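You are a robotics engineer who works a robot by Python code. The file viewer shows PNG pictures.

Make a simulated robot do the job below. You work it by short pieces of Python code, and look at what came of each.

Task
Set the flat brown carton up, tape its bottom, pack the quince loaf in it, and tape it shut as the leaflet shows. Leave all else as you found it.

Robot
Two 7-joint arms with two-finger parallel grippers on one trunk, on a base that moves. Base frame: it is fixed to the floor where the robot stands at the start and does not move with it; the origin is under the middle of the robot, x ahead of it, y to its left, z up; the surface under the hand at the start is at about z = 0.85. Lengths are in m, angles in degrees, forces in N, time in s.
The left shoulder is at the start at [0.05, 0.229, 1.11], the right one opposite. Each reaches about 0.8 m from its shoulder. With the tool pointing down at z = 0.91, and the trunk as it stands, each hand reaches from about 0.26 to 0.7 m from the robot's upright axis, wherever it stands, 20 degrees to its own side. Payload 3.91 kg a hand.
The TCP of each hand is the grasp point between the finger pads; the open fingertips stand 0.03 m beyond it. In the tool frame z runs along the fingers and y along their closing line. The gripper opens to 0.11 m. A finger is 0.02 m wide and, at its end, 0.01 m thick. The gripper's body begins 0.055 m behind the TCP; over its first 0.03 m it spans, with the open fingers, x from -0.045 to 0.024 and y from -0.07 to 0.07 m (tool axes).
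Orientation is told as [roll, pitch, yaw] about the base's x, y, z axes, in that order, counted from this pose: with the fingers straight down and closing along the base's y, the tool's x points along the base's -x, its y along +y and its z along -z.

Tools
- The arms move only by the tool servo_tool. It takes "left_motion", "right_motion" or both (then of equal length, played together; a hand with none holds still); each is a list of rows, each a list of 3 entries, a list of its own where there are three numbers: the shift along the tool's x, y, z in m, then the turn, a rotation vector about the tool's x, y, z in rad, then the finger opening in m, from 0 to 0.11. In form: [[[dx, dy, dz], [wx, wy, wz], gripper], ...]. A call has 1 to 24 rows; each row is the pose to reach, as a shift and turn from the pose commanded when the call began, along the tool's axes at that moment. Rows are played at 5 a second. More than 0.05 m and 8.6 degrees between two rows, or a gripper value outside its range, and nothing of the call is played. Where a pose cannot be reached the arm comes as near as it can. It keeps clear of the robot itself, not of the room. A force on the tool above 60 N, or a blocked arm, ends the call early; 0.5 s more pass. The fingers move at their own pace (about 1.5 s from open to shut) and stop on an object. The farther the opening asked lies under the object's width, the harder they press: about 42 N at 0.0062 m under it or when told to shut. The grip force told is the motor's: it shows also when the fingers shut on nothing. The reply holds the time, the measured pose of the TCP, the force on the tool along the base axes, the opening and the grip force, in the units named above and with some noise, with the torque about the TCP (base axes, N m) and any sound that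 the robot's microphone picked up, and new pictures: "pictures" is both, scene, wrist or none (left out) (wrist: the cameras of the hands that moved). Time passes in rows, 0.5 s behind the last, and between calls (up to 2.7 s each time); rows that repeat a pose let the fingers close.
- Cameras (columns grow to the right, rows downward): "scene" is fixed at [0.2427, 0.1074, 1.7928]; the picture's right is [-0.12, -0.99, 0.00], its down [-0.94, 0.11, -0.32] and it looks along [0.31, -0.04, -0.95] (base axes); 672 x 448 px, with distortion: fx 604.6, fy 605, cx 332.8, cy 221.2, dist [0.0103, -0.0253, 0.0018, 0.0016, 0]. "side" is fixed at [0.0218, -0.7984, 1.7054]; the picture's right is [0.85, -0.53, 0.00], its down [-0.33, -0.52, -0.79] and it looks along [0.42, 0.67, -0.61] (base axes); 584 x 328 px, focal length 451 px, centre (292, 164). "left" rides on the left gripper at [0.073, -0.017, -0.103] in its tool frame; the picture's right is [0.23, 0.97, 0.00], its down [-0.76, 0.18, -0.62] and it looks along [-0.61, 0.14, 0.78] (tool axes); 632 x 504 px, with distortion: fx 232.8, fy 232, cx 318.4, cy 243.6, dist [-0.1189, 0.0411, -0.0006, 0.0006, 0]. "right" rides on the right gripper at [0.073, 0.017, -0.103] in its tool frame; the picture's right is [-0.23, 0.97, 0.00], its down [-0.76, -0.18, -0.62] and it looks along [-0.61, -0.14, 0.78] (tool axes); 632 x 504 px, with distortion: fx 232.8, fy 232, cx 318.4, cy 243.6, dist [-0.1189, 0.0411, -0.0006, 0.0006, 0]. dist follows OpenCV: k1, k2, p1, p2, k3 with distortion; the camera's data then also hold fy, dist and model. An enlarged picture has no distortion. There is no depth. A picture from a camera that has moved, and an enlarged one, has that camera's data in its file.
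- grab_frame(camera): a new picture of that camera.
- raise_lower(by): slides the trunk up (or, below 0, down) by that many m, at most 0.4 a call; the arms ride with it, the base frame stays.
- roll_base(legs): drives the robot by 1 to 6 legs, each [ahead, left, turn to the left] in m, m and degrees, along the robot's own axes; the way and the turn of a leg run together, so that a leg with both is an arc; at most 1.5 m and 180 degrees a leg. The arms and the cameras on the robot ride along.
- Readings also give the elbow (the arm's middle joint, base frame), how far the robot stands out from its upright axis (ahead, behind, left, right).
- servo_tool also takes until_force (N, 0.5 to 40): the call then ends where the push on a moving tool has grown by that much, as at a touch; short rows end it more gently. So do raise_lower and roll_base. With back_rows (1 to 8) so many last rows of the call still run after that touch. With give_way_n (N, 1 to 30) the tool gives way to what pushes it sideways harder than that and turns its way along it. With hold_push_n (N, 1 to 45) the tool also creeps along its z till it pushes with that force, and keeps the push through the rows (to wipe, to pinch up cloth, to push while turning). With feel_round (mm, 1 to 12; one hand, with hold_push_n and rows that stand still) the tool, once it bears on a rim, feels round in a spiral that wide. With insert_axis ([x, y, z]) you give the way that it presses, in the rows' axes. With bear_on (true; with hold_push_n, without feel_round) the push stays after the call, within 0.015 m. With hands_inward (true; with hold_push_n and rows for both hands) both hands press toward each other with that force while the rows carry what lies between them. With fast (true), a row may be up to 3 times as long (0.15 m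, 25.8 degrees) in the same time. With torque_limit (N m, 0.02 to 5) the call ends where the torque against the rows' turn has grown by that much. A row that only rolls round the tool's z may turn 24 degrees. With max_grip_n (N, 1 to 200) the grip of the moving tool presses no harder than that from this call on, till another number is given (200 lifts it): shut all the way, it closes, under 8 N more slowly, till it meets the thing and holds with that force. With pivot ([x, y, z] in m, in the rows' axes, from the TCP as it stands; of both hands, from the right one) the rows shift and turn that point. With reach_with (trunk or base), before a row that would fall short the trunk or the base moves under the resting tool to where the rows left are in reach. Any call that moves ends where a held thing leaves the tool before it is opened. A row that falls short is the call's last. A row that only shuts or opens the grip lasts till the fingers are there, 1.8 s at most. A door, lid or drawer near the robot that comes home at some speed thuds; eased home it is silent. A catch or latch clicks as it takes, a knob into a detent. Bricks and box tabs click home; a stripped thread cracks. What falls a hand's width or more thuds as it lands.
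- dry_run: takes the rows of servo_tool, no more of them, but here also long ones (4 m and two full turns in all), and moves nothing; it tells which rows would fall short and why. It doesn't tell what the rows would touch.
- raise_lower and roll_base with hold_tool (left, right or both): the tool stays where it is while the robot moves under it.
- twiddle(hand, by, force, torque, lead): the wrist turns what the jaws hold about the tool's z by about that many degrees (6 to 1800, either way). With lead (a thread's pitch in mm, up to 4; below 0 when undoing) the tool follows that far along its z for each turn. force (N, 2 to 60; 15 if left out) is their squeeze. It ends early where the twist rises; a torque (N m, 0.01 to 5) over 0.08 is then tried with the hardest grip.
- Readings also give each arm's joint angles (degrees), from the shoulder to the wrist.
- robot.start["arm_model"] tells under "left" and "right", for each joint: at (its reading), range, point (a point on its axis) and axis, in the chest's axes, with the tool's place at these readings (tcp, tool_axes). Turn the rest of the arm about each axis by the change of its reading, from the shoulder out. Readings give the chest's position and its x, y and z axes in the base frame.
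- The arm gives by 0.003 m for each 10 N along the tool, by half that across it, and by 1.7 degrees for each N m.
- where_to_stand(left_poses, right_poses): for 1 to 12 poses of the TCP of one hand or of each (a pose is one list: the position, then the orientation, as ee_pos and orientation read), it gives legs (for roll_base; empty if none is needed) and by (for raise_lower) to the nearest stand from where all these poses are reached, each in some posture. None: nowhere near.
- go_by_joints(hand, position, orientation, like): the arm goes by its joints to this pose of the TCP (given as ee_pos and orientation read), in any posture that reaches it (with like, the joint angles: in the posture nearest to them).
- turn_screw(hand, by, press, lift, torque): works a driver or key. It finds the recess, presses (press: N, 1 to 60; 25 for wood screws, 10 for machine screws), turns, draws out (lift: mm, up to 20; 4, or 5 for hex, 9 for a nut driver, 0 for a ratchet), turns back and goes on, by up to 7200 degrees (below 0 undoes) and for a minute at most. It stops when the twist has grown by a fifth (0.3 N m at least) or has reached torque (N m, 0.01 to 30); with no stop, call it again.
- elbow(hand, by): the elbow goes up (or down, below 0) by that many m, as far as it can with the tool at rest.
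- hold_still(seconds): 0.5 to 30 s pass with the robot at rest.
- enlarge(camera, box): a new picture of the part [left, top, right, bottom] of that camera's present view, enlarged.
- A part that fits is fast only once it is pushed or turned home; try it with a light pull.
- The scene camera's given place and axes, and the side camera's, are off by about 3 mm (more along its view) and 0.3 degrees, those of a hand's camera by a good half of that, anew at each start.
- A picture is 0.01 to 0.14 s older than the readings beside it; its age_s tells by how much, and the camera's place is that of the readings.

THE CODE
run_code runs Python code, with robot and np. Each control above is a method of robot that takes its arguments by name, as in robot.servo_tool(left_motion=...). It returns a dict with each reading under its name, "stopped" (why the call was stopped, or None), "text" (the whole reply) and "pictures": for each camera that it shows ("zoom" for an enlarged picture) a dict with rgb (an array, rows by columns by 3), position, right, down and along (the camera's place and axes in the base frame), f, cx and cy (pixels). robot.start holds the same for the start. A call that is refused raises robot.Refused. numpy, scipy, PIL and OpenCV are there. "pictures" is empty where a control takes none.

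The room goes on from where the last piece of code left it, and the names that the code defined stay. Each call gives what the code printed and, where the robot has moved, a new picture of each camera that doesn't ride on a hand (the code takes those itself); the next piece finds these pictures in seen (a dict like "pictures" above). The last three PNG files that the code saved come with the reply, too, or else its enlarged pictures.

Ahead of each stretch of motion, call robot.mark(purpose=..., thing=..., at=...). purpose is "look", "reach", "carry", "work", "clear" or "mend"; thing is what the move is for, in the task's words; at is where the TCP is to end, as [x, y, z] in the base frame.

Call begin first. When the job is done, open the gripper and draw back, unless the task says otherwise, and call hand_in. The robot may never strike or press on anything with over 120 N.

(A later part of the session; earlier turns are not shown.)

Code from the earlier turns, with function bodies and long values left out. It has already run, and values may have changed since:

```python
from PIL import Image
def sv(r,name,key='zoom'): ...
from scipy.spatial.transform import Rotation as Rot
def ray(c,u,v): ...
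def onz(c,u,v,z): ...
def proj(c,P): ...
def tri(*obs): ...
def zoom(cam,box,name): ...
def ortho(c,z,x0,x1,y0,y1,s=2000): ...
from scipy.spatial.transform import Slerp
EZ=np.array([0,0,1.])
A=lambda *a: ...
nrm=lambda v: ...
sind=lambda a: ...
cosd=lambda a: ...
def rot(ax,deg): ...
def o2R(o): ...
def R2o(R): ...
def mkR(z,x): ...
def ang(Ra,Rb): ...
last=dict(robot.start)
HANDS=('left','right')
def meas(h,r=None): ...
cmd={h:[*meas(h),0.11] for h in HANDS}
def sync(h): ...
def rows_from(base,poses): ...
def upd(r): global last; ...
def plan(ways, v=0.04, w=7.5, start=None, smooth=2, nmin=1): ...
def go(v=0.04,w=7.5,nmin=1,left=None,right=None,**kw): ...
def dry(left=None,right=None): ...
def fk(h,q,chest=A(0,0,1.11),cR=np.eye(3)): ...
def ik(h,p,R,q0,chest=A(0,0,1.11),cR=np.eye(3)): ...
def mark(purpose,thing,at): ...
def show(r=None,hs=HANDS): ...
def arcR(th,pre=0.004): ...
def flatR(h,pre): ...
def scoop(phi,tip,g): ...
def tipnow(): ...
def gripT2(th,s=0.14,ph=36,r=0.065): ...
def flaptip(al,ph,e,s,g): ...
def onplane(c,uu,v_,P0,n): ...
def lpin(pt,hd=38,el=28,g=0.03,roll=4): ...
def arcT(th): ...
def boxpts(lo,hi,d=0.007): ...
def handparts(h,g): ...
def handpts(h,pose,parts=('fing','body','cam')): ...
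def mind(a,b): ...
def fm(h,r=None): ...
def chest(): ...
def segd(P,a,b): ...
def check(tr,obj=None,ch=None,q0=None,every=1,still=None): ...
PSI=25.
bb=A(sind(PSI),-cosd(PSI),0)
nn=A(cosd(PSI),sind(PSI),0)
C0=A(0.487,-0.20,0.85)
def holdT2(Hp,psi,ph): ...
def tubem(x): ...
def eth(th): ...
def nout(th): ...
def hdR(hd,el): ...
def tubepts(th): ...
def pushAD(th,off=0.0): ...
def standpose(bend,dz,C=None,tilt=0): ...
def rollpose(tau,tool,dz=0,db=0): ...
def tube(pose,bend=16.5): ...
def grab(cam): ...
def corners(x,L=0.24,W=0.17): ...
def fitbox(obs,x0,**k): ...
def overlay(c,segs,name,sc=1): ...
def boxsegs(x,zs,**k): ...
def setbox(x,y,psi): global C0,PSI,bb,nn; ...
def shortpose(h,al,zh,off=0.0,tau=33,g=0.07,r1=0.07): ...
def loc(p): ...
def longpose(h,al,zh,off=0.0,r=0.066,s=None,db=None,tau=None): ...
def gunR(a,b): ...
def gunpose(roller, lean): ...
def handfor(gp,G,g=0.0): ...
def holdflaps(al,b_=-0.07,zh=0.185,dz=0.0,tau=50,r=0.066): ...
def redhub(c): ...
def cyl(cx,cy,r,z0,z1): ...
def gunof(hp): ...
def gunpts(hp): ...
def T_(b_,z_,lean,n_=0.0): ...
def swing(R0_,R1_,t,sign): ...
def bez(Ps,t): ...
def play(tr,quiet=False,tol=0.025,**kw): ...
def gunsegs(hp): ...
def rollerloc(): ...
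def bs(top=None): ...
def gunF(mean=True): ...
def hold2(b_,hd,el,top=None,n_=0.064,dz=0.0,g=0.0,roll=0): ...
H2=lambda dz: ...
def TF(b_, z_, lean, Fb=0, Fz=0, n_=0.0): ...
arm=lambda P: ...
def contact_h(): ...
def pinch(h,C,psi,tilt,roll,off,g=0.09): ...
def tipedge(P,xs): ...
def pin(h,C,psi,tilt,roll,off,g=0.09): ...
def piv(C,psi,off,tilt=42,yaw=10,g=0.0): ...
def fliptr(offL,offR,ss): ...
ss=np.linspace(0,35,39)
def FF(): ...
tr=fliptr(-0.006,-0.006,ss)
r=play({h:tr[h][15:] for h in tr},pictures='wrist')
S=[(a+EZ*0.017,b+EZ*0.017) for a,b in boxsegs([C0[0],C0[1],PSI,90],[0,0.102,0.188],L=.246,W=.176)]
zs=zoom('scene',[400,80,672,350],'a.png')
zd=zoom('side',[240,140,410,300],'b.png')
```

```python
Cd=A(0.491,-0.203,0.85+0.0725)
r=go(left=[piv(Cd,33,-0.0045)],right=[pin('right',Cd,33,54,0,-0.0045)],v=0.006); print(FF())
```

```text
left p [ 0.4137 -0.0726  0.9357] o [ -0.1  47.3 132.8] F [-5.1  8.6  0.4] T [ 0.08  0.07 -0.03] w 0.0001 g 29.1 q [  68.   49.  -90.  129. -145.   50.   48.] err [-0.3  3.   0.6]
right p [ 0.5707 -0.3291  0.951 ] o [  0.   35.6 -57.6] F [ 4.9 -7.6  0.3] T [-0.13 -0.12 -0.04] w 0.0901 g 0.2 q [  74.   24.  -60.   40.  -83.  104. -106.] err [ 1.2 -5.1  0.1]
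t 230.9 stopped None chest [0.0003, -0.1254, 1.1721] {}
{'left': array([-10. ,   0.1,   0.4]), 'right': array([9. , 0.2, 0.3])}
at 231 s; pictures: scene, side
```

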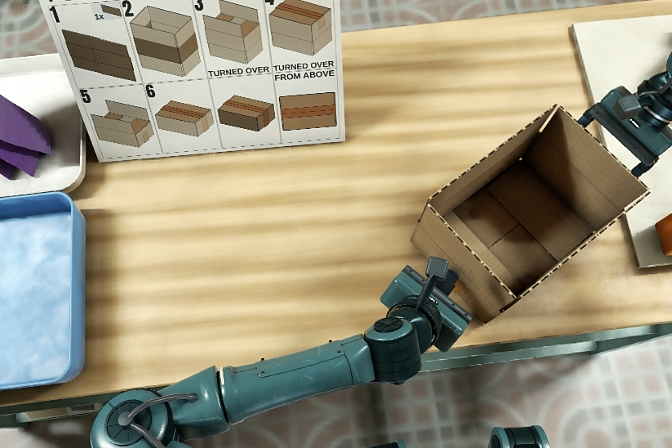

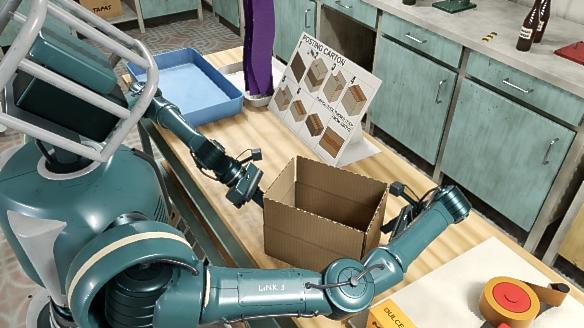

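```python
ZS,ZL=0.100,0.103
def both_short(al,n_=0.035,side=1,off=0.0,r=0.065,g=0.11,dz=0.0,lean=0):
    R=rot(bb,lean)@mkR(-EZ,side*nn); d=bb; N=-d*cosd(al)+EZ*sind(al); e=d*sind(al)+EZ*cosd(al)
    tip=C0-bb*0.12+EZ*ZS+nn*n_+e*r+N*(0.003+off)+EZ*dz
    return (tip+bb*g/2-R@A(0,0,0.03),R,g)
Rv=mkR(-EZ,A(0,1,0)); HOV=(A(0.456,-0.53,1.03),Rv,0.085)
for side in (1,-1):
    print('side',side)
    W0=both_short(0,side=side,off=0.12,dz=0.04)
    t=plan({'left':[piv(Cd+EZ*0.02,33,0.03),W0,both_short(0,side=side,off=.01),both_short(45,side=side),both_short(93,side=side),both_short(93,side=side),both_short(93,side=side),both_short(93,side=side)],
            'right':[pin('right',Cd+EZ*.02,33,54,0,0.03),HOV,shortpose('right',30,ZS,tau=40,r1=.06,g=.05),shortpose('right',93,ZS,tau=48,r1=.06,g=.05),shortpose('right',93,ZS,tau=48,r1=.06,g=.05),longpose('right',0,ZL,db=.075),longpose('right',45,ZL,db=.075),longpose('right',90,ZL,db=.075)]},v=0.06,w=15)
    check(t,every=2)
```

```text
side 1
 0 hh 0.313 Lh-Rarm 0.318 Rh-Larm 0.420 aa 0.419 l [71, 54, -88, 136, -140, 54, 50] e0 r [79, 24, -64, 32, -82, 107, -110] e0
 2 hh 0.308 Lh-Rarm 0.330 Rh-Larm 0.382 aa 0.448 l [80, 45, -81, 132, -120, 78, 72] e0 r [78, 44, -69, 64, -80, 101, -89] e0
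 4 hh 0.308 Lh-Rarm 0.337 Rh-Larm 0.363 aa 0.421 l [90, 37, -79, 120, -99, 93, 90] e0 r [82, 58, -73, 82, -84, 99, -75] e0
 6 hh 0.316 Lh-Rarm 0.372 Rh-Larm 0.366 aa 0.409 l [99, 32, -82, 104, -80, 100, 105] e0 r [87, 68, -77, 94, -90, 100, -65] e0
 8 hh 0.205 Lh-Rarm 0.287 Rh-Larm 0.257 aa 0.322 l [100, 23, -88, 94, -80, 95, 103] e0 r [85, 53, -77, 79, -74, 97, -77] e0
10 hh 0.114 Lh-Rarm 0.197 Rh-Larm 0.153 aa 0.236 l [100, 14, -92, 82, -81, 92, 100] e0 r [84, 31, -76, 53, -62, 101, -95] e0
12 hh 0.004 Lh-Rarm 0.112 Rh-Larm 0.065 aa 0.152 l [94, -3, -96, 59, -84, 87, 93] e0 r [78, 29, -77, 50, -55, 98, -99] e0
14 hh 0.044 Lh-Rarm 0.150 Rh-Larm 0.083 aa 0.160 l [93, -3, -97, 58, -84, 86, 93] e0 r [81, 54, -74, 91, -57, 87, -88] e0
16 hh 0.038 Lh-Rarm 0.118 Rh-Larm 0.062 aa 0.155 l [94, -3, -97, 58, -83, 86, 92] e0 r [76, 39, -77, 65, -53, 91, -97] e0
side -1
 0 hh 0.314 Lh-Rarm 0.322 Rh-Larm 0.423 aa 0.424 l [73, 56, -90, 135, -136, 48, 39] e0 r [79, 23, -64, 31, -82, 107, -111] e0
 2 hh 0.308 Lh-Rarm 0.370 Rh-Larm 0.405 aa 0.479 l [85, 53, -89, 127, -101, 55, -6] e0 r [78, 41, -69, 60, -79, 101, -92] e0
 4 hh 0.300 Lh-Rarm 0.356 Rh-Larm 0.392 aa 0.459 l [93, 46, -86, 117, -83, 72, -38] e0 r [81, 54, -73, 77, -82, 98, -79] e0
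 6 hh 0.317 Lh-Rarm 0.340 Rh-Larm 0.378 aa 0.429 l [100, 37, -87, 108, -77, 89, -63] e0 r [86, 64, -77, 89, -87, 98, -69] e0
 8 hh 0.277 Lh-Rarm 0.329 Rh-Larm 0.320 aa 0.373 l [105, 28, -91, 100, -76, 94, -77] e0 r [88, 62, -79, 88, -82, 98, -69] e0
10 hh 0.165 Lh-Rarm 0.255 Rh-Larm 0.209 aa 0.284 l [104, 19, -94, 89, -77, 90, -78] e0 r [85, 44, -78, 70, -68, 97, -84] e0
12 hh 0.051 Lh-Rarm 0.151 Rh-Larm 0.115 aa 0.195 l [101, 4, -97, 70, -78, 88, -84] e0 r [79, 29, -77, 50, -57, 98, -98] e0
14 hh 0.032 Lh-Rarm 0.126 Rh-Larm 0.051 aa 0.145 l [95, -3, -99, 58, -81, 84, -88] e0 r [79, 42, -77, 72, -55, 91, -93] e0
16 hh 0.039 Lh-Rarm 0.140 Rh-Larm 0.059 aa 0.147 l [95, -3, -100, 58, -81, 84, -88] e0 r [81, 47, -76, 80, -55, 89, -90] e0
17 hh 0.040 Lh-Rarm 0.123 Rh-Larm 0.062 aa 0.155 l [95, -3, -100, 58, -81, 84, -88] e0 r [77, 39, -78, 65, -53, 91, -98] e0
at 231 s; pictures: none, as the robot has not moved
```

```python
W0=both_short(0,side=1,off=0.17,dz=0.035)
t=plan({'left':[piv(Cd+EZ*0.001,33,0.012),(piv(Cd+EZ*0.04,33,0.04)[0]+nn*0.015,piv(Cd,33,0,tilt=50)[1],0.02),W0],'right':[pin('right',Cd+EZ*.001,33,54,0,0.012),pin('right',Cd+A(-.01,0,.04),28,58,0,0.04),HOV]})
BX0=boxpts((-.123,-.09,0),(.123,.09,.188),0.01)@np.c_[bb,nn,EZ].T+C0
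print([[round(mind(BX0,handpts(h,p)),3) for p in t[h]] for h in t]); check(t,every=3)
mark('reach','quince loaf',HOV[0])
r=play(t,pictures='wrist'); cr=r['pictures']['right']
Image.fromarray(cr['rgb']).resize((1264,1008)).save('c.png')
```

```text
[[np.float64(0.024), np.float64(0.041), np.float64(0.042), np.float64(0.043), np.float64(0.044), np.float64(0.045), np.float64(0.045), np.float64(0.045), np.float64(0.046), np.float64(0.046), np.float64(0.046), np.float64(0.047), np.float64(0.049), np.float64(0.052)], [np.float64(0.021), np.float64(0.032), np.float64(0.037), np.float64(0.045), np.float64(0.053), np.float64(0.064), np.float64(0.077), np.float64(0.09), np.float64(0.096), np.float64(0.098), np.float64(0.1), np.float64(0.103), np.float64(0.107), np.float64(0.112)]]
 0 hh 0.294 Lh-Rarm 0.328 Rh-Larm 0.398 aa 0.427 l [72, 53, -90, 133, -137, 51, 44] e0 r [77, 26, -63, 39, -81, 105, -106] e0
 3 hh 0.331 Lh-Rarm 0.358 Rh-Larm 0.401 aa 0.470 l [81, 53, -85, 134, -119, 67, 53] e0 r [80, 41, -70, 60, -77, 100, -91] e0
 6 hh 0.327 Lh-Rarm 0.343 Rh-Larm 0.393 aa 0.465 l [87, 48, -82, 130, -107, 81, 71] e0 r [84, 51, -76, 74, -78, 97, -82] e0
 9 hh 0.342 Lh-Rarm 0.349 Rh-Larm 0.395 aa 0.453 l [94, 45, -82, 124, -94, 90, 86] e0 r [88, 60, -81, 84, -81, 96, -74] e0
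12 hh 0.360 Lh-Rarm 0.377 Rh-Larm 0.406 aa 0.454 l [101, 42, -85, 116, -81, 96, 100] e0 r [93, 67, -86, 92, -86, 96, -67] e0
13 hh 0.368 Lh-Rarm 0.390 Rh-Larm 0.414 aa 0.458 l [103, 42, -87, 113, -76, 97, 104] e0 r [94, 69, -87, 94, -88, 97, -65] e0
left p [0.397  0.0187 1.0822] o [  -0.3    0.  -148.7] F [0.8 1.2 0.6] T [-0.04  0.03 -0.02] w 0.1099 g 0.0 q [ 98.  41. -81. 113. -78. 102. 104.] err [0.5 0.5 2.2]
right p [ 0.4544 -0.5296  1.0291] o [  0.1   0.  -90.3] F [-0.5 -0.6 -0.4] T [0.01 0.   0.  ] w 0.0837 g 0.1 q [ 74.  67. -60.  94. -95. 105. -65.] err [-1.6  0.4 -0.9]
t 234.1 stopped None chest [-0.0, -0.1238, 1.1701] {}
at 234 s; pictures: scene, side, c.png
```

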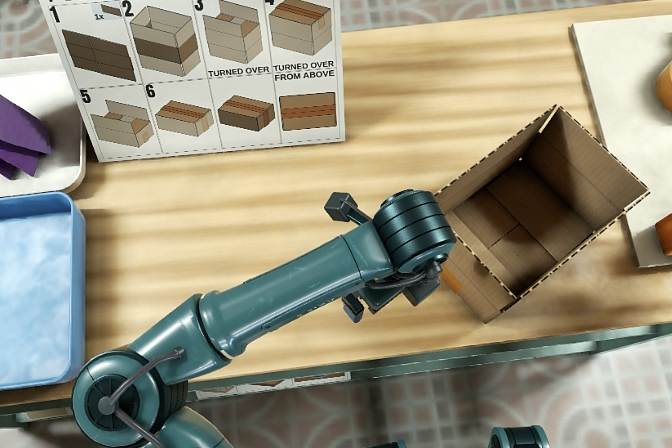

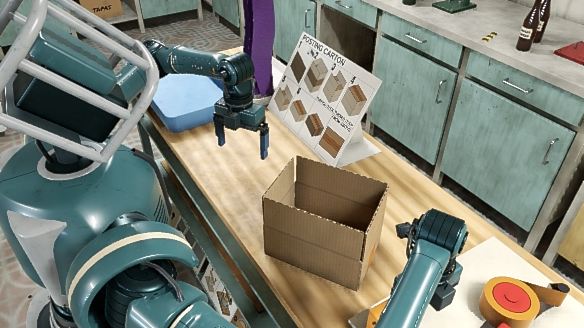

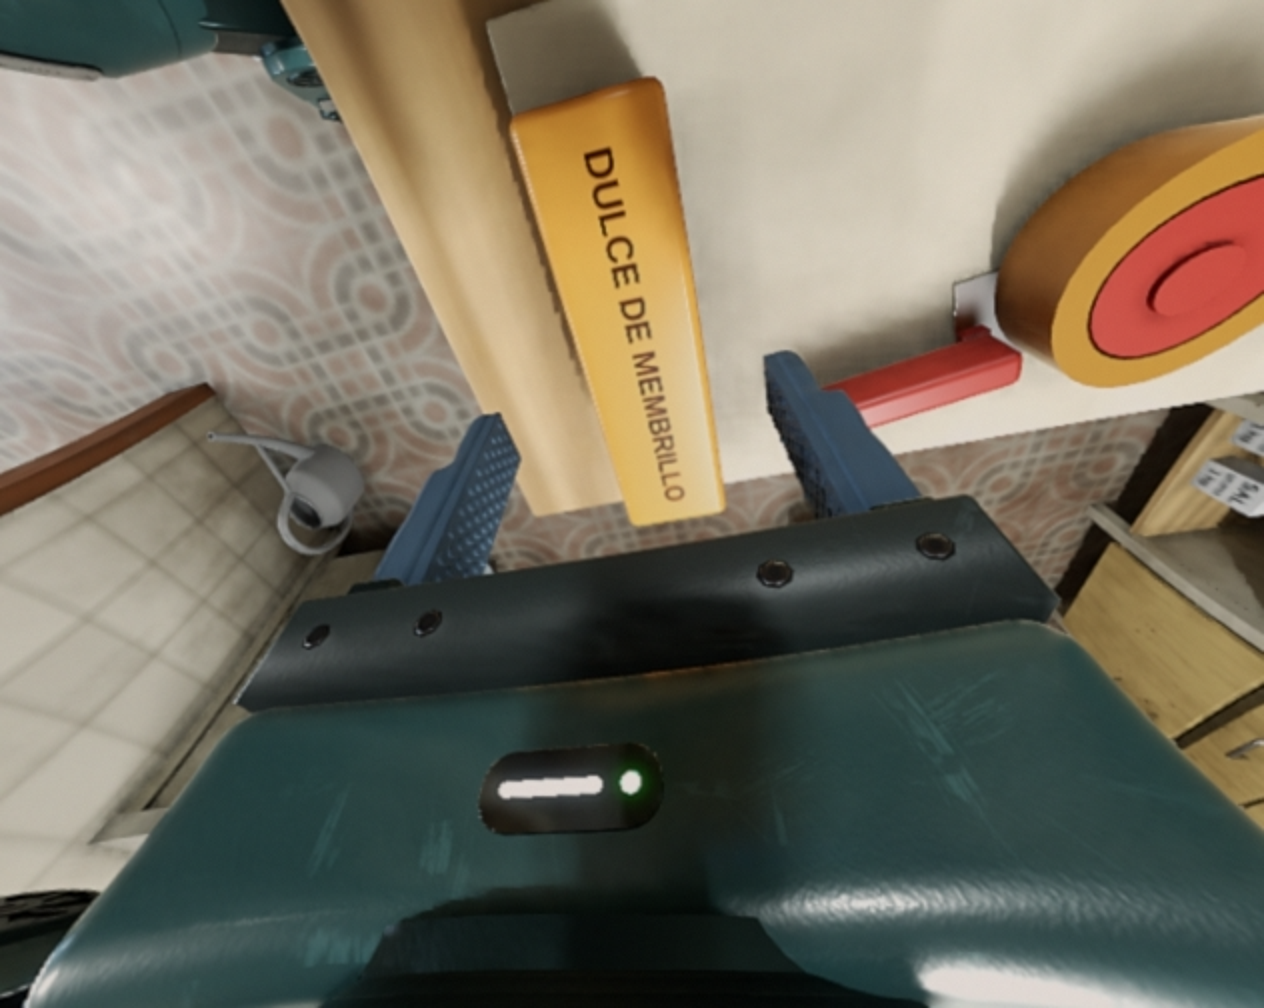

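```python
cr=grab('right'); cs=grab('scene')
for z in (0.932,0.937,0.942):
    print(z,[onz(cr,u/2-.25,v/2-.25,z).round(4) for u,v in [(508,118),(661,75),(726,513),(631,527)]])
z1=zoom('right',[220,10,400,280],'c.png')
z2=zoom('scene',[600,180,672,280],'b.png')
zs=zoom('scene',[400,80,672,350],'a.png')
print(z1['rgb'].shape,z2['rgb'].shape)
```

```text
0.932 [array([ 0.4309, -0.4404,  0.932 ]), array([ 0.4856, -0.4415,  0.932 ]), array([ 0.4825, -0.6436,  0.932 ]), array([ 0.4263, -0.6416,  0.932 ])]
0.937 [array([ 0.4319, -0.4408,  0.937 ]), array([ 0.4853, -0.4419,  0.937 ]), array([ 0.4822, -0.639 ,  0.937 ]), array([ 0.4275, -0.637 ,  0.937 ])]
0.942 [array([ 0.433 , -0.4413,  0.942 ]), array([ 0.4849, -0.4423,  0.942 ]), array([ 0.482 , -0.6344,  0.942 ]), array([ 0.4286, -0.6324,  0.942 ])]
(504, 632, 3) (448, 672, 3)
at 234 s; pictures: c.png, b.png, a.png
```

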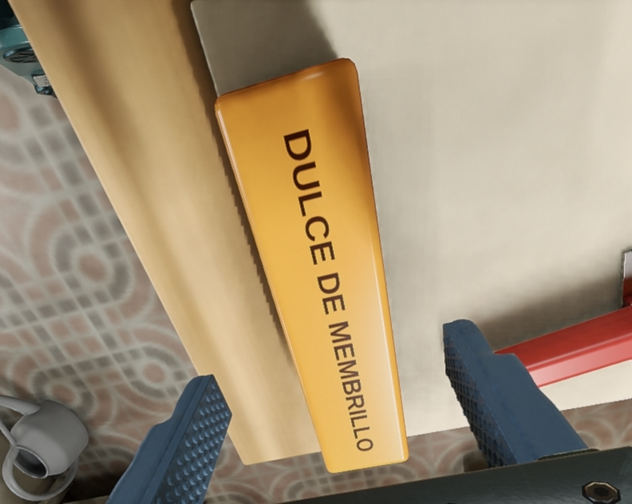

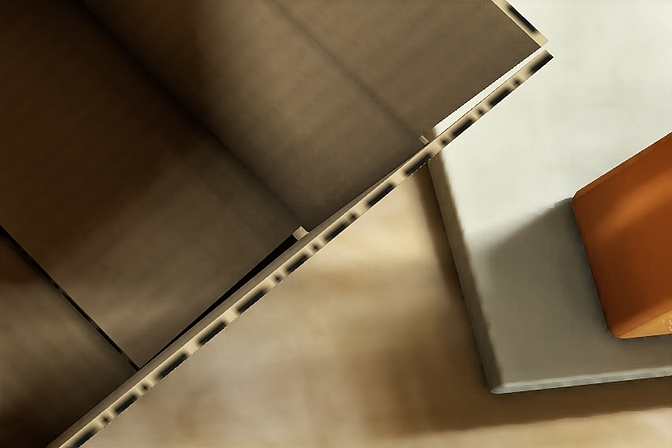

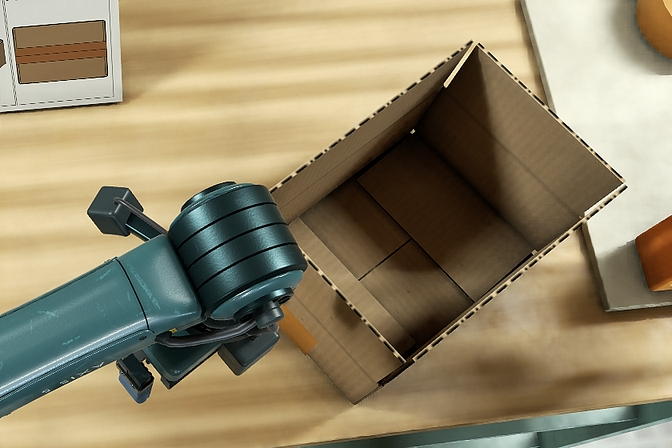

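```python
print(onz(z2,572,200,0.858),onz(z2,612,338,0.858))
zd=zoom('side',[250,145,400,295],'b.png')
Image.fromarray(zd['rgb'][:,120:470]).resize((1050,984),Image.BICUBIC).save('b.png')
Image.fromarray(zs['rgb'][20:420,250:650]).resize((1200,1200),Image.BICUBIC).save('a.png')
cl=grab('left'); Image.fromarray(cl['rgb']).resize((1264,1008)).save('c.png')
```

```text
[ 0.4837 -0.4478  0.858 ] [ 0.4317 -0.4471  0.858 ]
at 234 s; pictures: b.png, a.png, c.png
```

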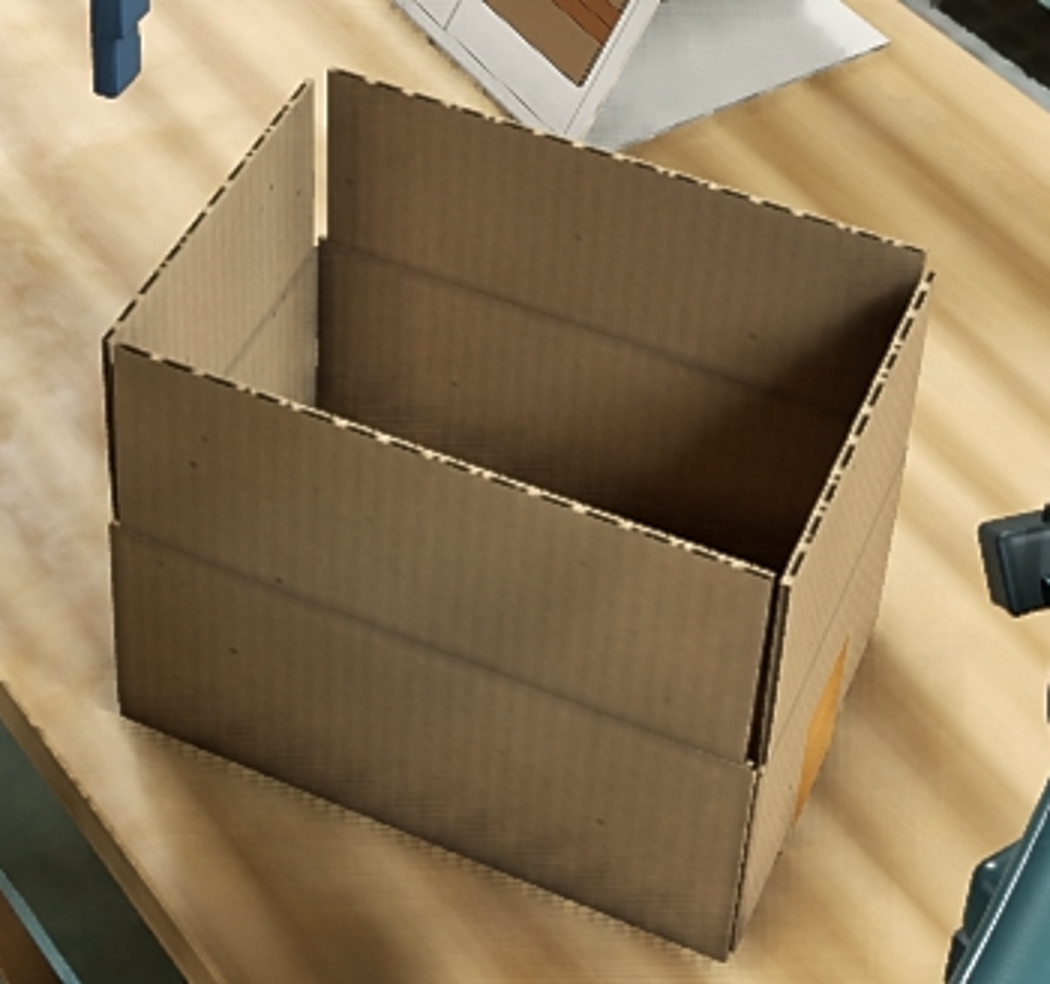

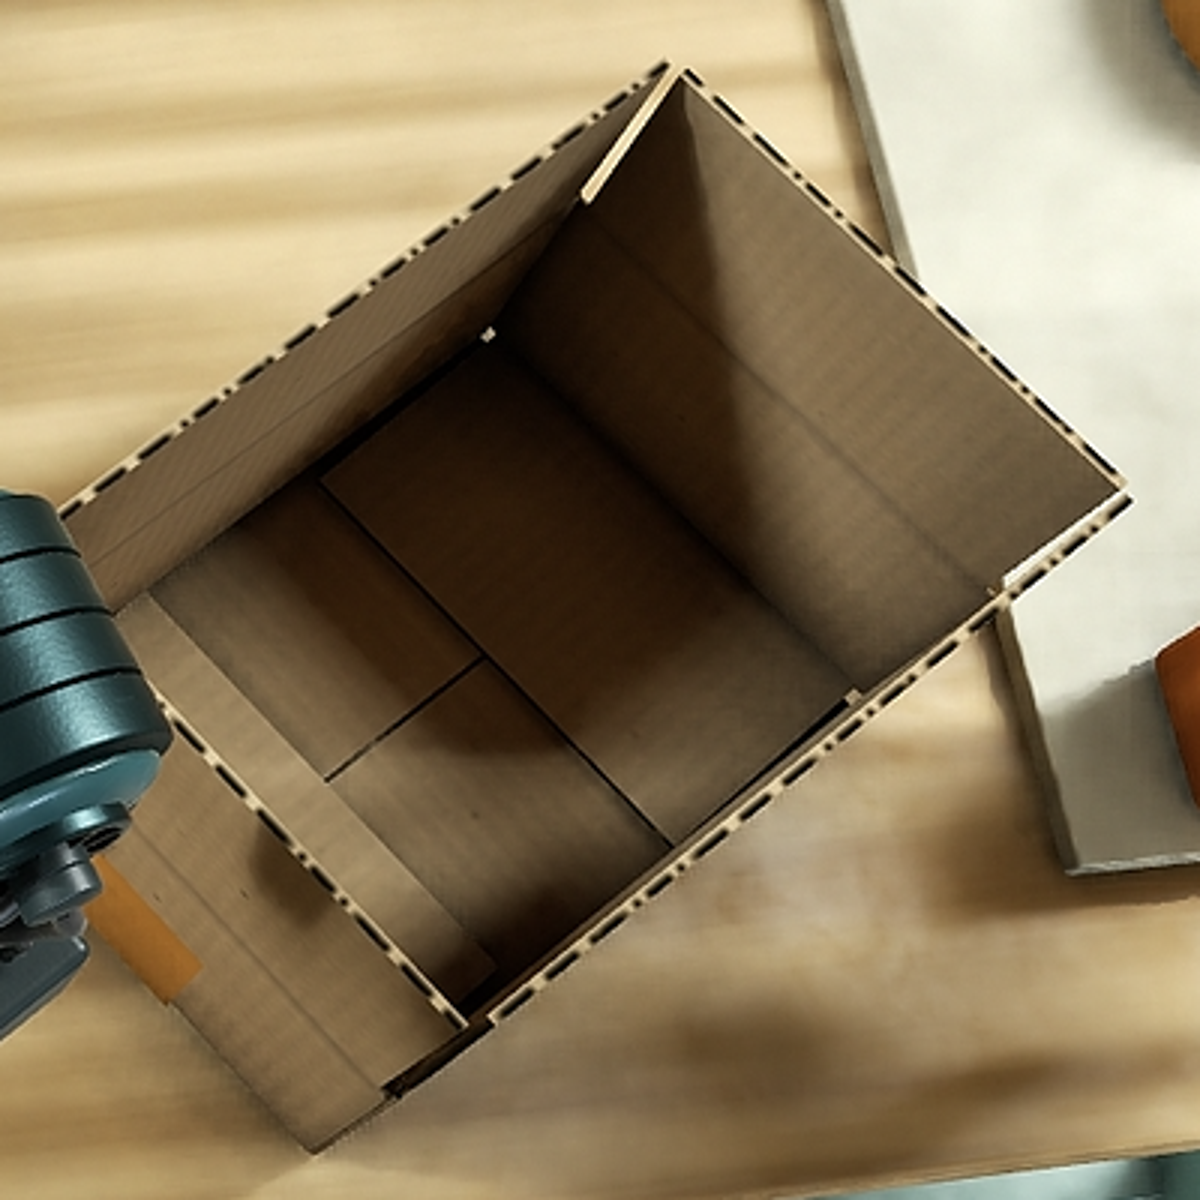

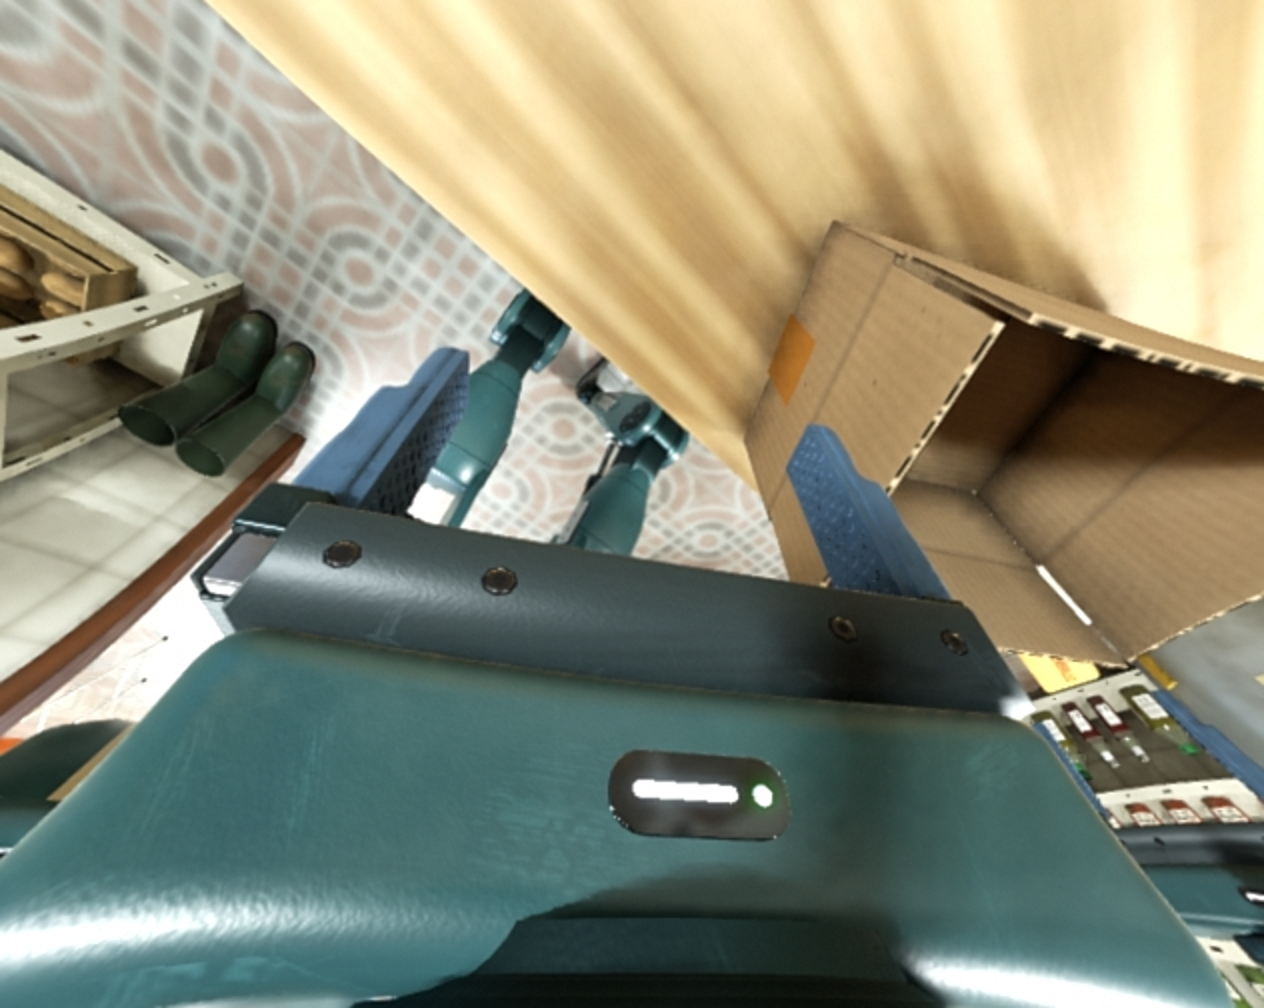

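```python
S_=lambda u,v:(zs,250+(u+.5)/3-.5,20+(v+.5)/3-.5)
D_=lambda u,v:(zd,120+(u+.5)/3-.5,(v+.5)/3-.5)
L_=lambda u,v:(cl,u/2-.25,v/2-.25)
ob=[(S_(313,1153),'A',0.002),(S_(385,1093),'A',.103),(S_(998,590),'B',.103),(S_(586,200),'C',.103),(D_(120,715),'A',.002),(D_(731,958),'B',.002),(D_(110,522),'A',.103),(D_(757,767),'B',.103),(D_(319,238),'D',.103),(L_(835,222),'D',.002),(L_(899,253),'D',.103)]
x=fitbox([(o[0],n,z,A(o[1],o[2])) for o,n,z in ob],[.491,-.203,31.5,90],L=.243,W=.173)
setbox(*x[:3])
for nm,o in dict(nearL=[S_(491,1018),D_(115,345)],nearR=[S_(1131,497),D_(775,574)],farR=[S_(667,63),D_(926,250)],farL=[D_(329,70),L_(1028,318)],Lnear=[S_(465,1025),D_(105,340)],Lfar=[D_(311,81),L_(1001,322)],Rnear=[S_(1124,487),D_(785,584)],Rfar=[S_(684,71),D_(932,272)]).items():
    p,e=tri(*o); print(nm,loc(p).round(4),e)
```

```text
[ 0.4941 -0.1993 30.5305 91.3184] res mm [-4.   1.4  0.1  2.5 -0.8  4.2 -2.1 -3.   1.7 -0.4  2.1  2.   1.4  0.5
  2.7  1.5  2.5  0.4 -3.5 -0.5  0.9  1. ]
nearL [-0.1138 -0.0856  0.1903] [0.0018, 0.0018]
nearR [ 0.1182 -0.0854  0.192 ] [0.0011, 0.0011]
farR [0.1117 0.0844 0.1912] [0.0012, 0.0012]
farL [-0.1205  0.0851  0.1893] [0.0014, 0.0014]
Lnear [-0.1194 -0.0829  0.1881] [0.0018, 0.0018]
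Lfar [-0.1255  0.0808  0.1855] [0.0017, 0.0017]
Rnear [ 0.1216 -0.0828  0.1872] [0.0017, 0.0017]
Rfar [0.1163 0.0802 0.1866] [0.0017, 0.0017]
at 234 s; pictures: none, as the robot has not moved
```

```python
Rl=rot(EZ,-1.0)@Rv; pl=A(0.4575,-0.540,0.929)
mark('reach','quince loaf',pl)
r=go(right=[(pl+EZ*0.055,Rl,0.082),(pl,Rl,0.078)],v=0.022,pictures='wrist'); cr2=r['pictures']['right']
print(proj(cr2,np.array([A(0.4319,-0.4408,0.937),A(0.4853,-0.4419,0.937)])))
LS=[(A(*a,0.937),A(*b,0.937)) for a,b in [((.4319,-.4408),(.4853,-.4419)),((.4853,-.4419),(.4822,-.639)),((.4319,-.4408),(.4275,-.637))]]
overlay(cr2,LS,'c.png',2)
if not r['stopped'] and np.linalg.norm(r['right_ft_force'])<3:
    r=play({'right':[(pl,Rl,0.0)]},max_grip_n=22)
```

```text
right p [ 0.4549 -0.5389  0.9277] o [ -0.1   0.  -91. ] F [ 0.   0.  -0.2] T [0.02 0.01 0.  ] w 0.0777 g 0.1 q [  62.   68.  -64.   93. -100.   91.  -67.] err [-2.6  1.1 -1.3]
t 235.7 stopped None chest [-0.0002, -0.1238, 1.1702] {}
[[159.0307 337.9966]
 [  7.2695 -64.3519]]
right p [ 0.4551 -0.539   0.9278] o [  0.   0. -91.] F [-0.5 -0.2  0.2] T [ 0.   -0.03  0.  ] w 0.0559 g 21.0 q [  62.   68.  -64.   93. -100.   91.  -67.] err [-2.4  1.  -1.2]
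t 237.0 stopped None chest [-0.0001, -0.1238, 1.1702] {'left_mean force': [0.15, -0.13, -0.17], 'right_mean force': [0.37, -0.04, 0.11]}
at 237 s; pictures: scene, side, c.png
```

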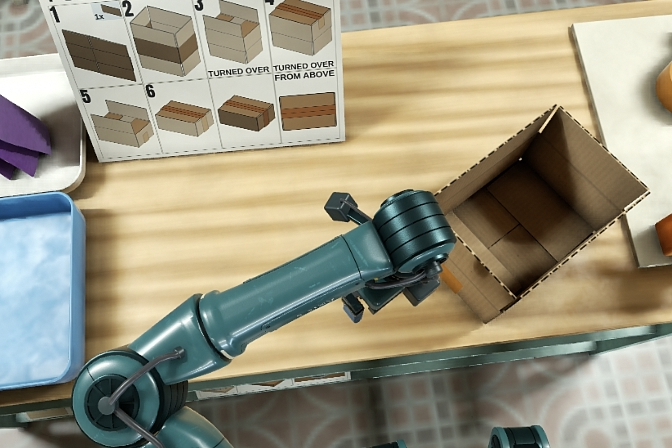

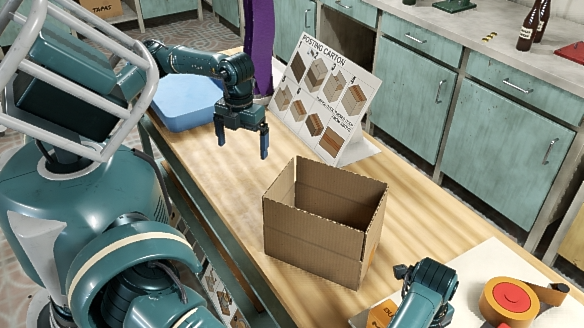

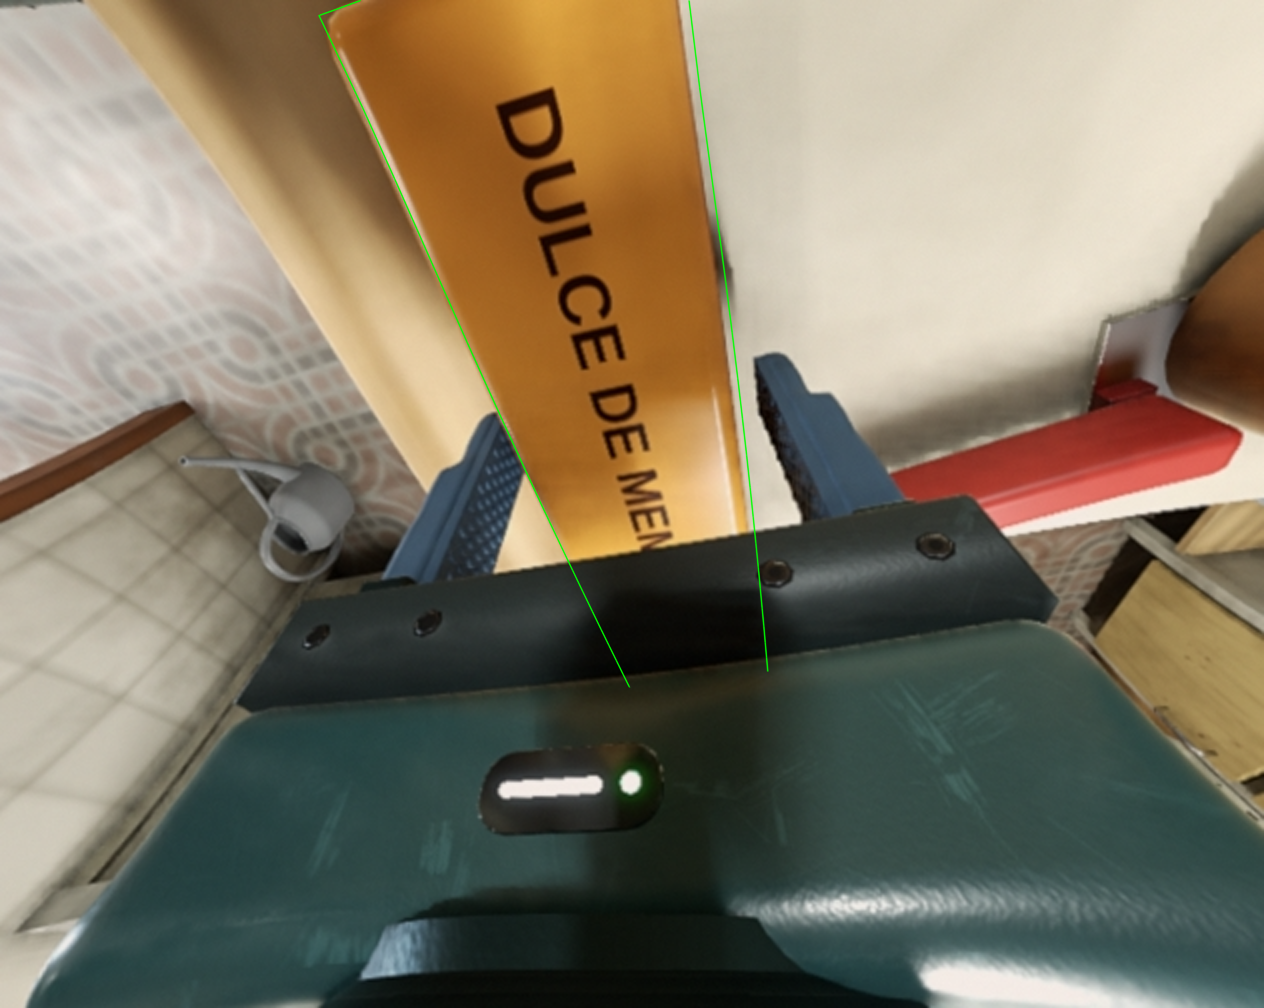

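```python
Rb=mkR(-EZ,-bb); pb=C0-bb*0.003
def lean_(R,a): return R@rot(A(1,0,0),a)
print(lean_(Rb,-10)[:,2])
Rh=Slerp([0,1],Rot.from_matrix([Rl,Rb]))
ways=[(pl+EZ*0.02,Rl,0.0),(pl+A(0,0.005,0.10),lean_(Rh(.05).as_matrix(),-2),0.0),(pl+A(0.003,0.025,0.17),lean_(Rh(.15).as_matrix(),-7),0.0),(A(0.465,-0.47,1.132),lean_(Rh(.3).as_matrix(),-10),0.0),(A(0.48,-0.33,1.14),lean_(Rh(.75).as_matrix(),-11),0.0),(pb+A(-.002,-.02,0.287),lean_(Rb,-10),0.0),(pb+EZ*0.278,lean_(Rb,-8),0.0)]
t=plan({'right':ways},v=0.03)
dry(right=t['right']); check(t,every=3)
LP=(boxpts((0.427,-0.644,0.858),(0.484,-0.44,0.931))-meas('right')[0])@Rl
BX0=boxpts((-.123,-.088,0),(.123,.088,.19),0.006)@np.c_[bb,nn,EZ].T+C0
print([round(float(mind(BX0,LP@p[1].T+p[0])),3) for p in t['right']])
print([round(float(mind(handpts('left',cmd['left']),LP@p[1].T+p[0])),3) for p in t['right']])
```

```text
[ 0.1496  0.0882 -0.9848]
every row is in reach
 0 hh 0.380 Lh-Rarm 0.389 Rh-Larm 0.444 aa 0.478 r [66, 69, -63, 93, -98, 95, -67] e0
 3 hh 0.367 Lh-Rarm 0.389 Rh-Larm 0.410 aa 0.456 r [80, 69, -65, 95, -94, 103, -66] e0
 6 hh 0.326 Lh-Rarm 0.389 Rh-Larm 0.359 aa 0.415 r [94, 65, -70, 98, -89, 105, -64] e0
 9 hh 0.247 Lh-Rarm 0.325 Rh-Larm 0.276 aa 0.339 r [103, 57, -78, 100, -84, 101, -60] e0
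12 hh 0.167 Lh-Rarm 0.253 Rh-Larm 0.191 aa 0.258 r [107, 45, -84, 98, -81, 96, -59] e0
15 hh 0.093 Lh-Rarm 0.178 Rh-Larm 0.109 aa 0.177 r [109, 31, -88, 92, -78, 92, -58] e0
16 hh 0.068 Lh-Rarm 0.150 Rh-Larm 0.084 aa 0.148 r [109, 25, -90, 88, -77, 92, -57] e0
[0.09, 0.088, 0.086, 0.08, 0.071, 0.059, 0.037, 0.028, 0.027, 0.026, 0.025, 0.025, 0.025, 0.025, 0.024, 0.023, 0.015]
[0.408, 0.4, 0.391, 0.378, 0.366, 0.352, 0.328, 0.303, 0.275, 0.246, 0.218, 0.19, 0.163, 0.137, 0.111, 0.085, 0.062]
at 237 s; pictures: scene, side
```

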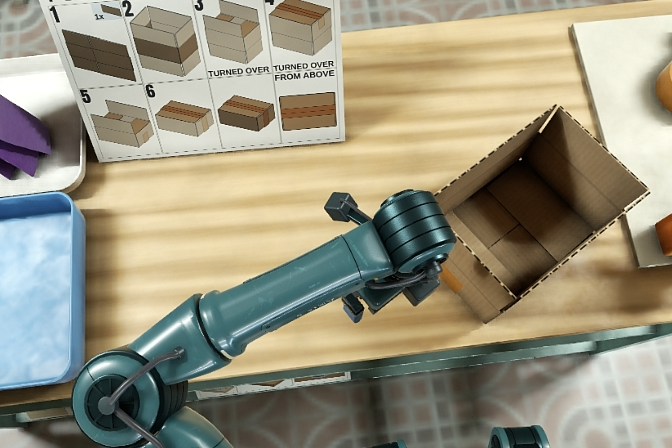

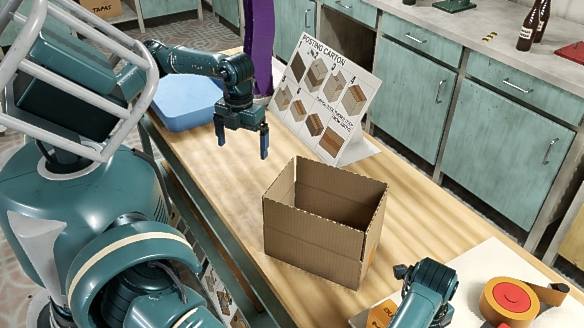

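```python
mark('carry','quince loaf',pb+EZ*0.077)
c0=grab('right')
def orange(c):
    im=c['rgb'].astype(int); m=(im[...,0]>130)&(im[...,2]<80)&(im[...,1]>70)&(im[...,0]-im[...,2]>90); m[270:]=0; m[:,400:]=0; m[:,:150]=0
    return [int(m[v].sum()) for v in (20,60,250)]
tt=[(p+EZ*0.004,R,g) for p,R,g in t['right']]
r=play({'right':tt[:4]},pictures='wrist'); c1=r['pictures']['right']; print(orange(c0),orange(c1))
if not r['stopped'] and abs(r['right_ft_torque'][0])<0.12 and abs(orange(c0)[0]-orange(c1)[0])<12:
    r=play({'right':tt[4:]},pictures='wrist'); c1=r['pictures']['right']
Image.fromarray(np.hstack([c0['rgb'],c1['rgb']])).save('c.png')
cl=grab('left'); overlay(cl,bs(0.188),'a.png',2)
zd=zoom('side',[230,100,420,295],'b.png')
```

```text
right p [ 0.4568 -0.5294  1.0512] o [  3.2   0.  -88.8] F [ 0.2  0.7 -9.8] T [ 0.    0.02 -0.01] w 0.0559 g 21.6 q [ 74.  68. -57.  96. -96. 106. -66.] err [-1.5  0.4  0.1]
t 238.8 stopped None chest [-0.0004, -0.1261, 1.1702] {}
[170, 146, 41] [176, 148, 45]
right p [ 0.4925 -0.1956  1.1298] o [  7.8   0.  -59.5] F [-0.5 -0.1 -9.3] T [-0.01  0.04  0.02] w 0.0559 g 21.4 q [ 98.  24. -74.  88. -87. 103. -55.] err [-0.1  1.1 -2.2]
t 241.9 stopped None chest [-0.0004, -0.1256, 1.1702] {}
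at 242 s; pictures: scene, side, c.png, a.png, b.png
```

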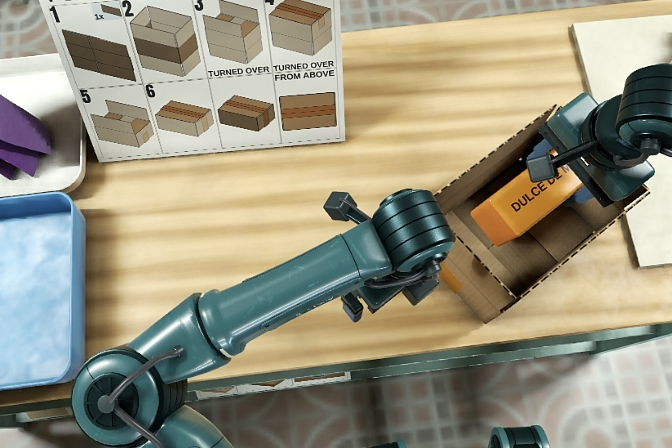

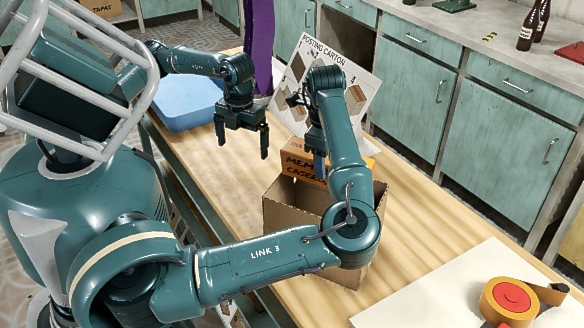

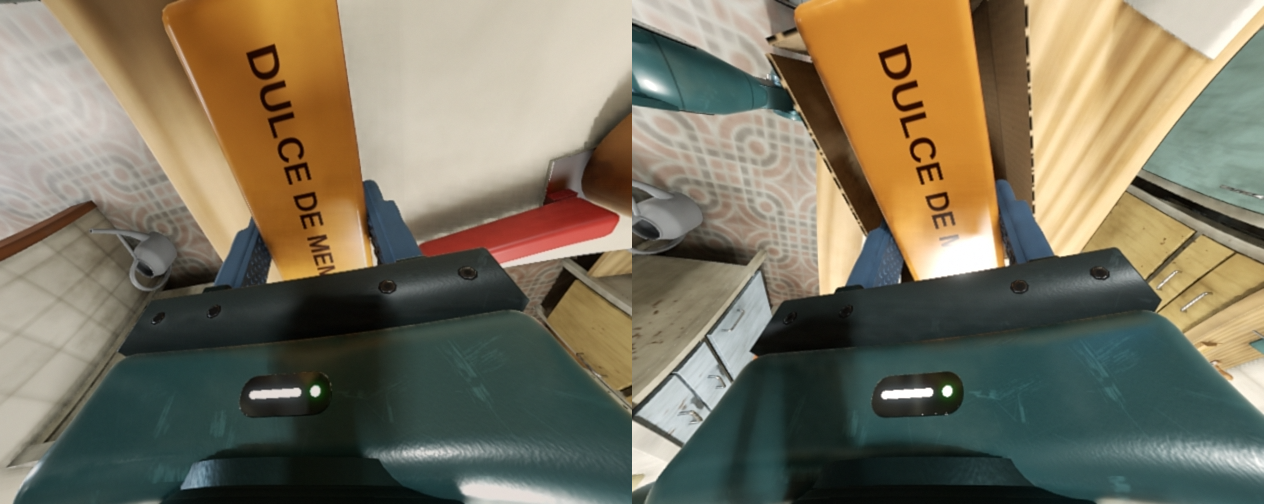

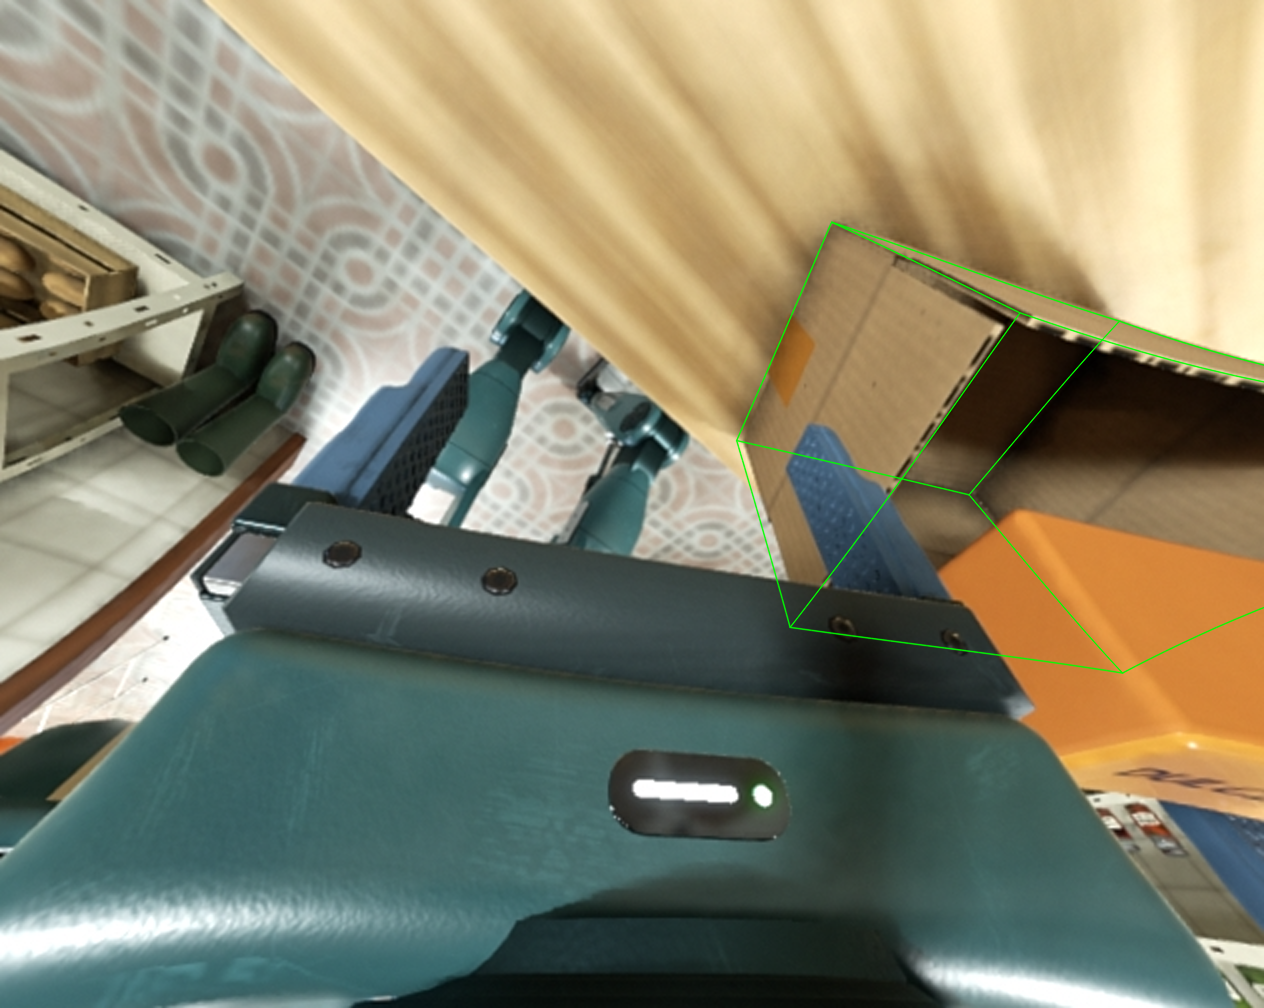

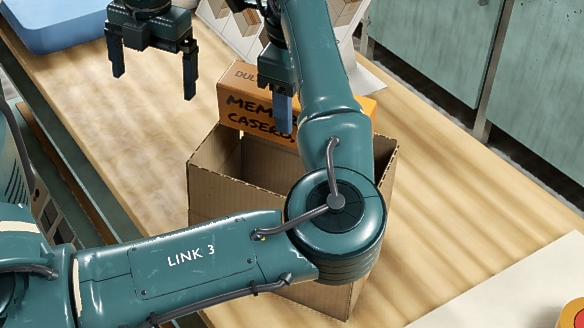

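```python
pb=C0-bb*0.001
r=go(right=[(pb+EZ*0.22,lean_(Rb,-3),0.0),(pb+EZ*0.15,Rb,0.0)],v=0.022)
if not r['stopped'] and r['right_ft_force'][2]<-7.5:
    r=go(right=[(pb+EZ*0.072,Rb,0.0)],v=0.005,until_force=7.5,pictures='wrist'); print(loc(meas('right')[0]))
Image.fromarray(np.hstack([grab('left')['rgb'],grab('right')['rgb']])).save('c.png')
zs=zoom('scene',[400,80,672,350],'a.png')
```

```text
right p [ 0.4924 -0.1989  0.9988] o [ -0.3  -0.1 -59.5] F [ -0.2  -0.6 -10.6] T [0.01 0.   0.  ] w 0.0559 g 21.7 q [ 87.  23. -82.  87. -93.  97. -57.] err [-1.2 -0.4 -1.2]
t 243.8 stopped None chest [-0.0005, -0.1256, 1.1703] {}
right p [ 0.4927 -0.1986  0.9245] o [ -0.1   0.  -59.5] F [-0.3  0.2 -5.3] T [0.08 0.02 0.06] w 0.0559 g 22.0 q [ 80.  23. -86.  86. -99.  89. -57.] err [-0.9 -0.1  2.5]
t 247.3 stopped None chest [-0.0008, -0.1257, 1.1704] {}
[-0.0013 -0.0008  0.0745]
at 247 s; pictures: scene, side, c.png, a.png
```

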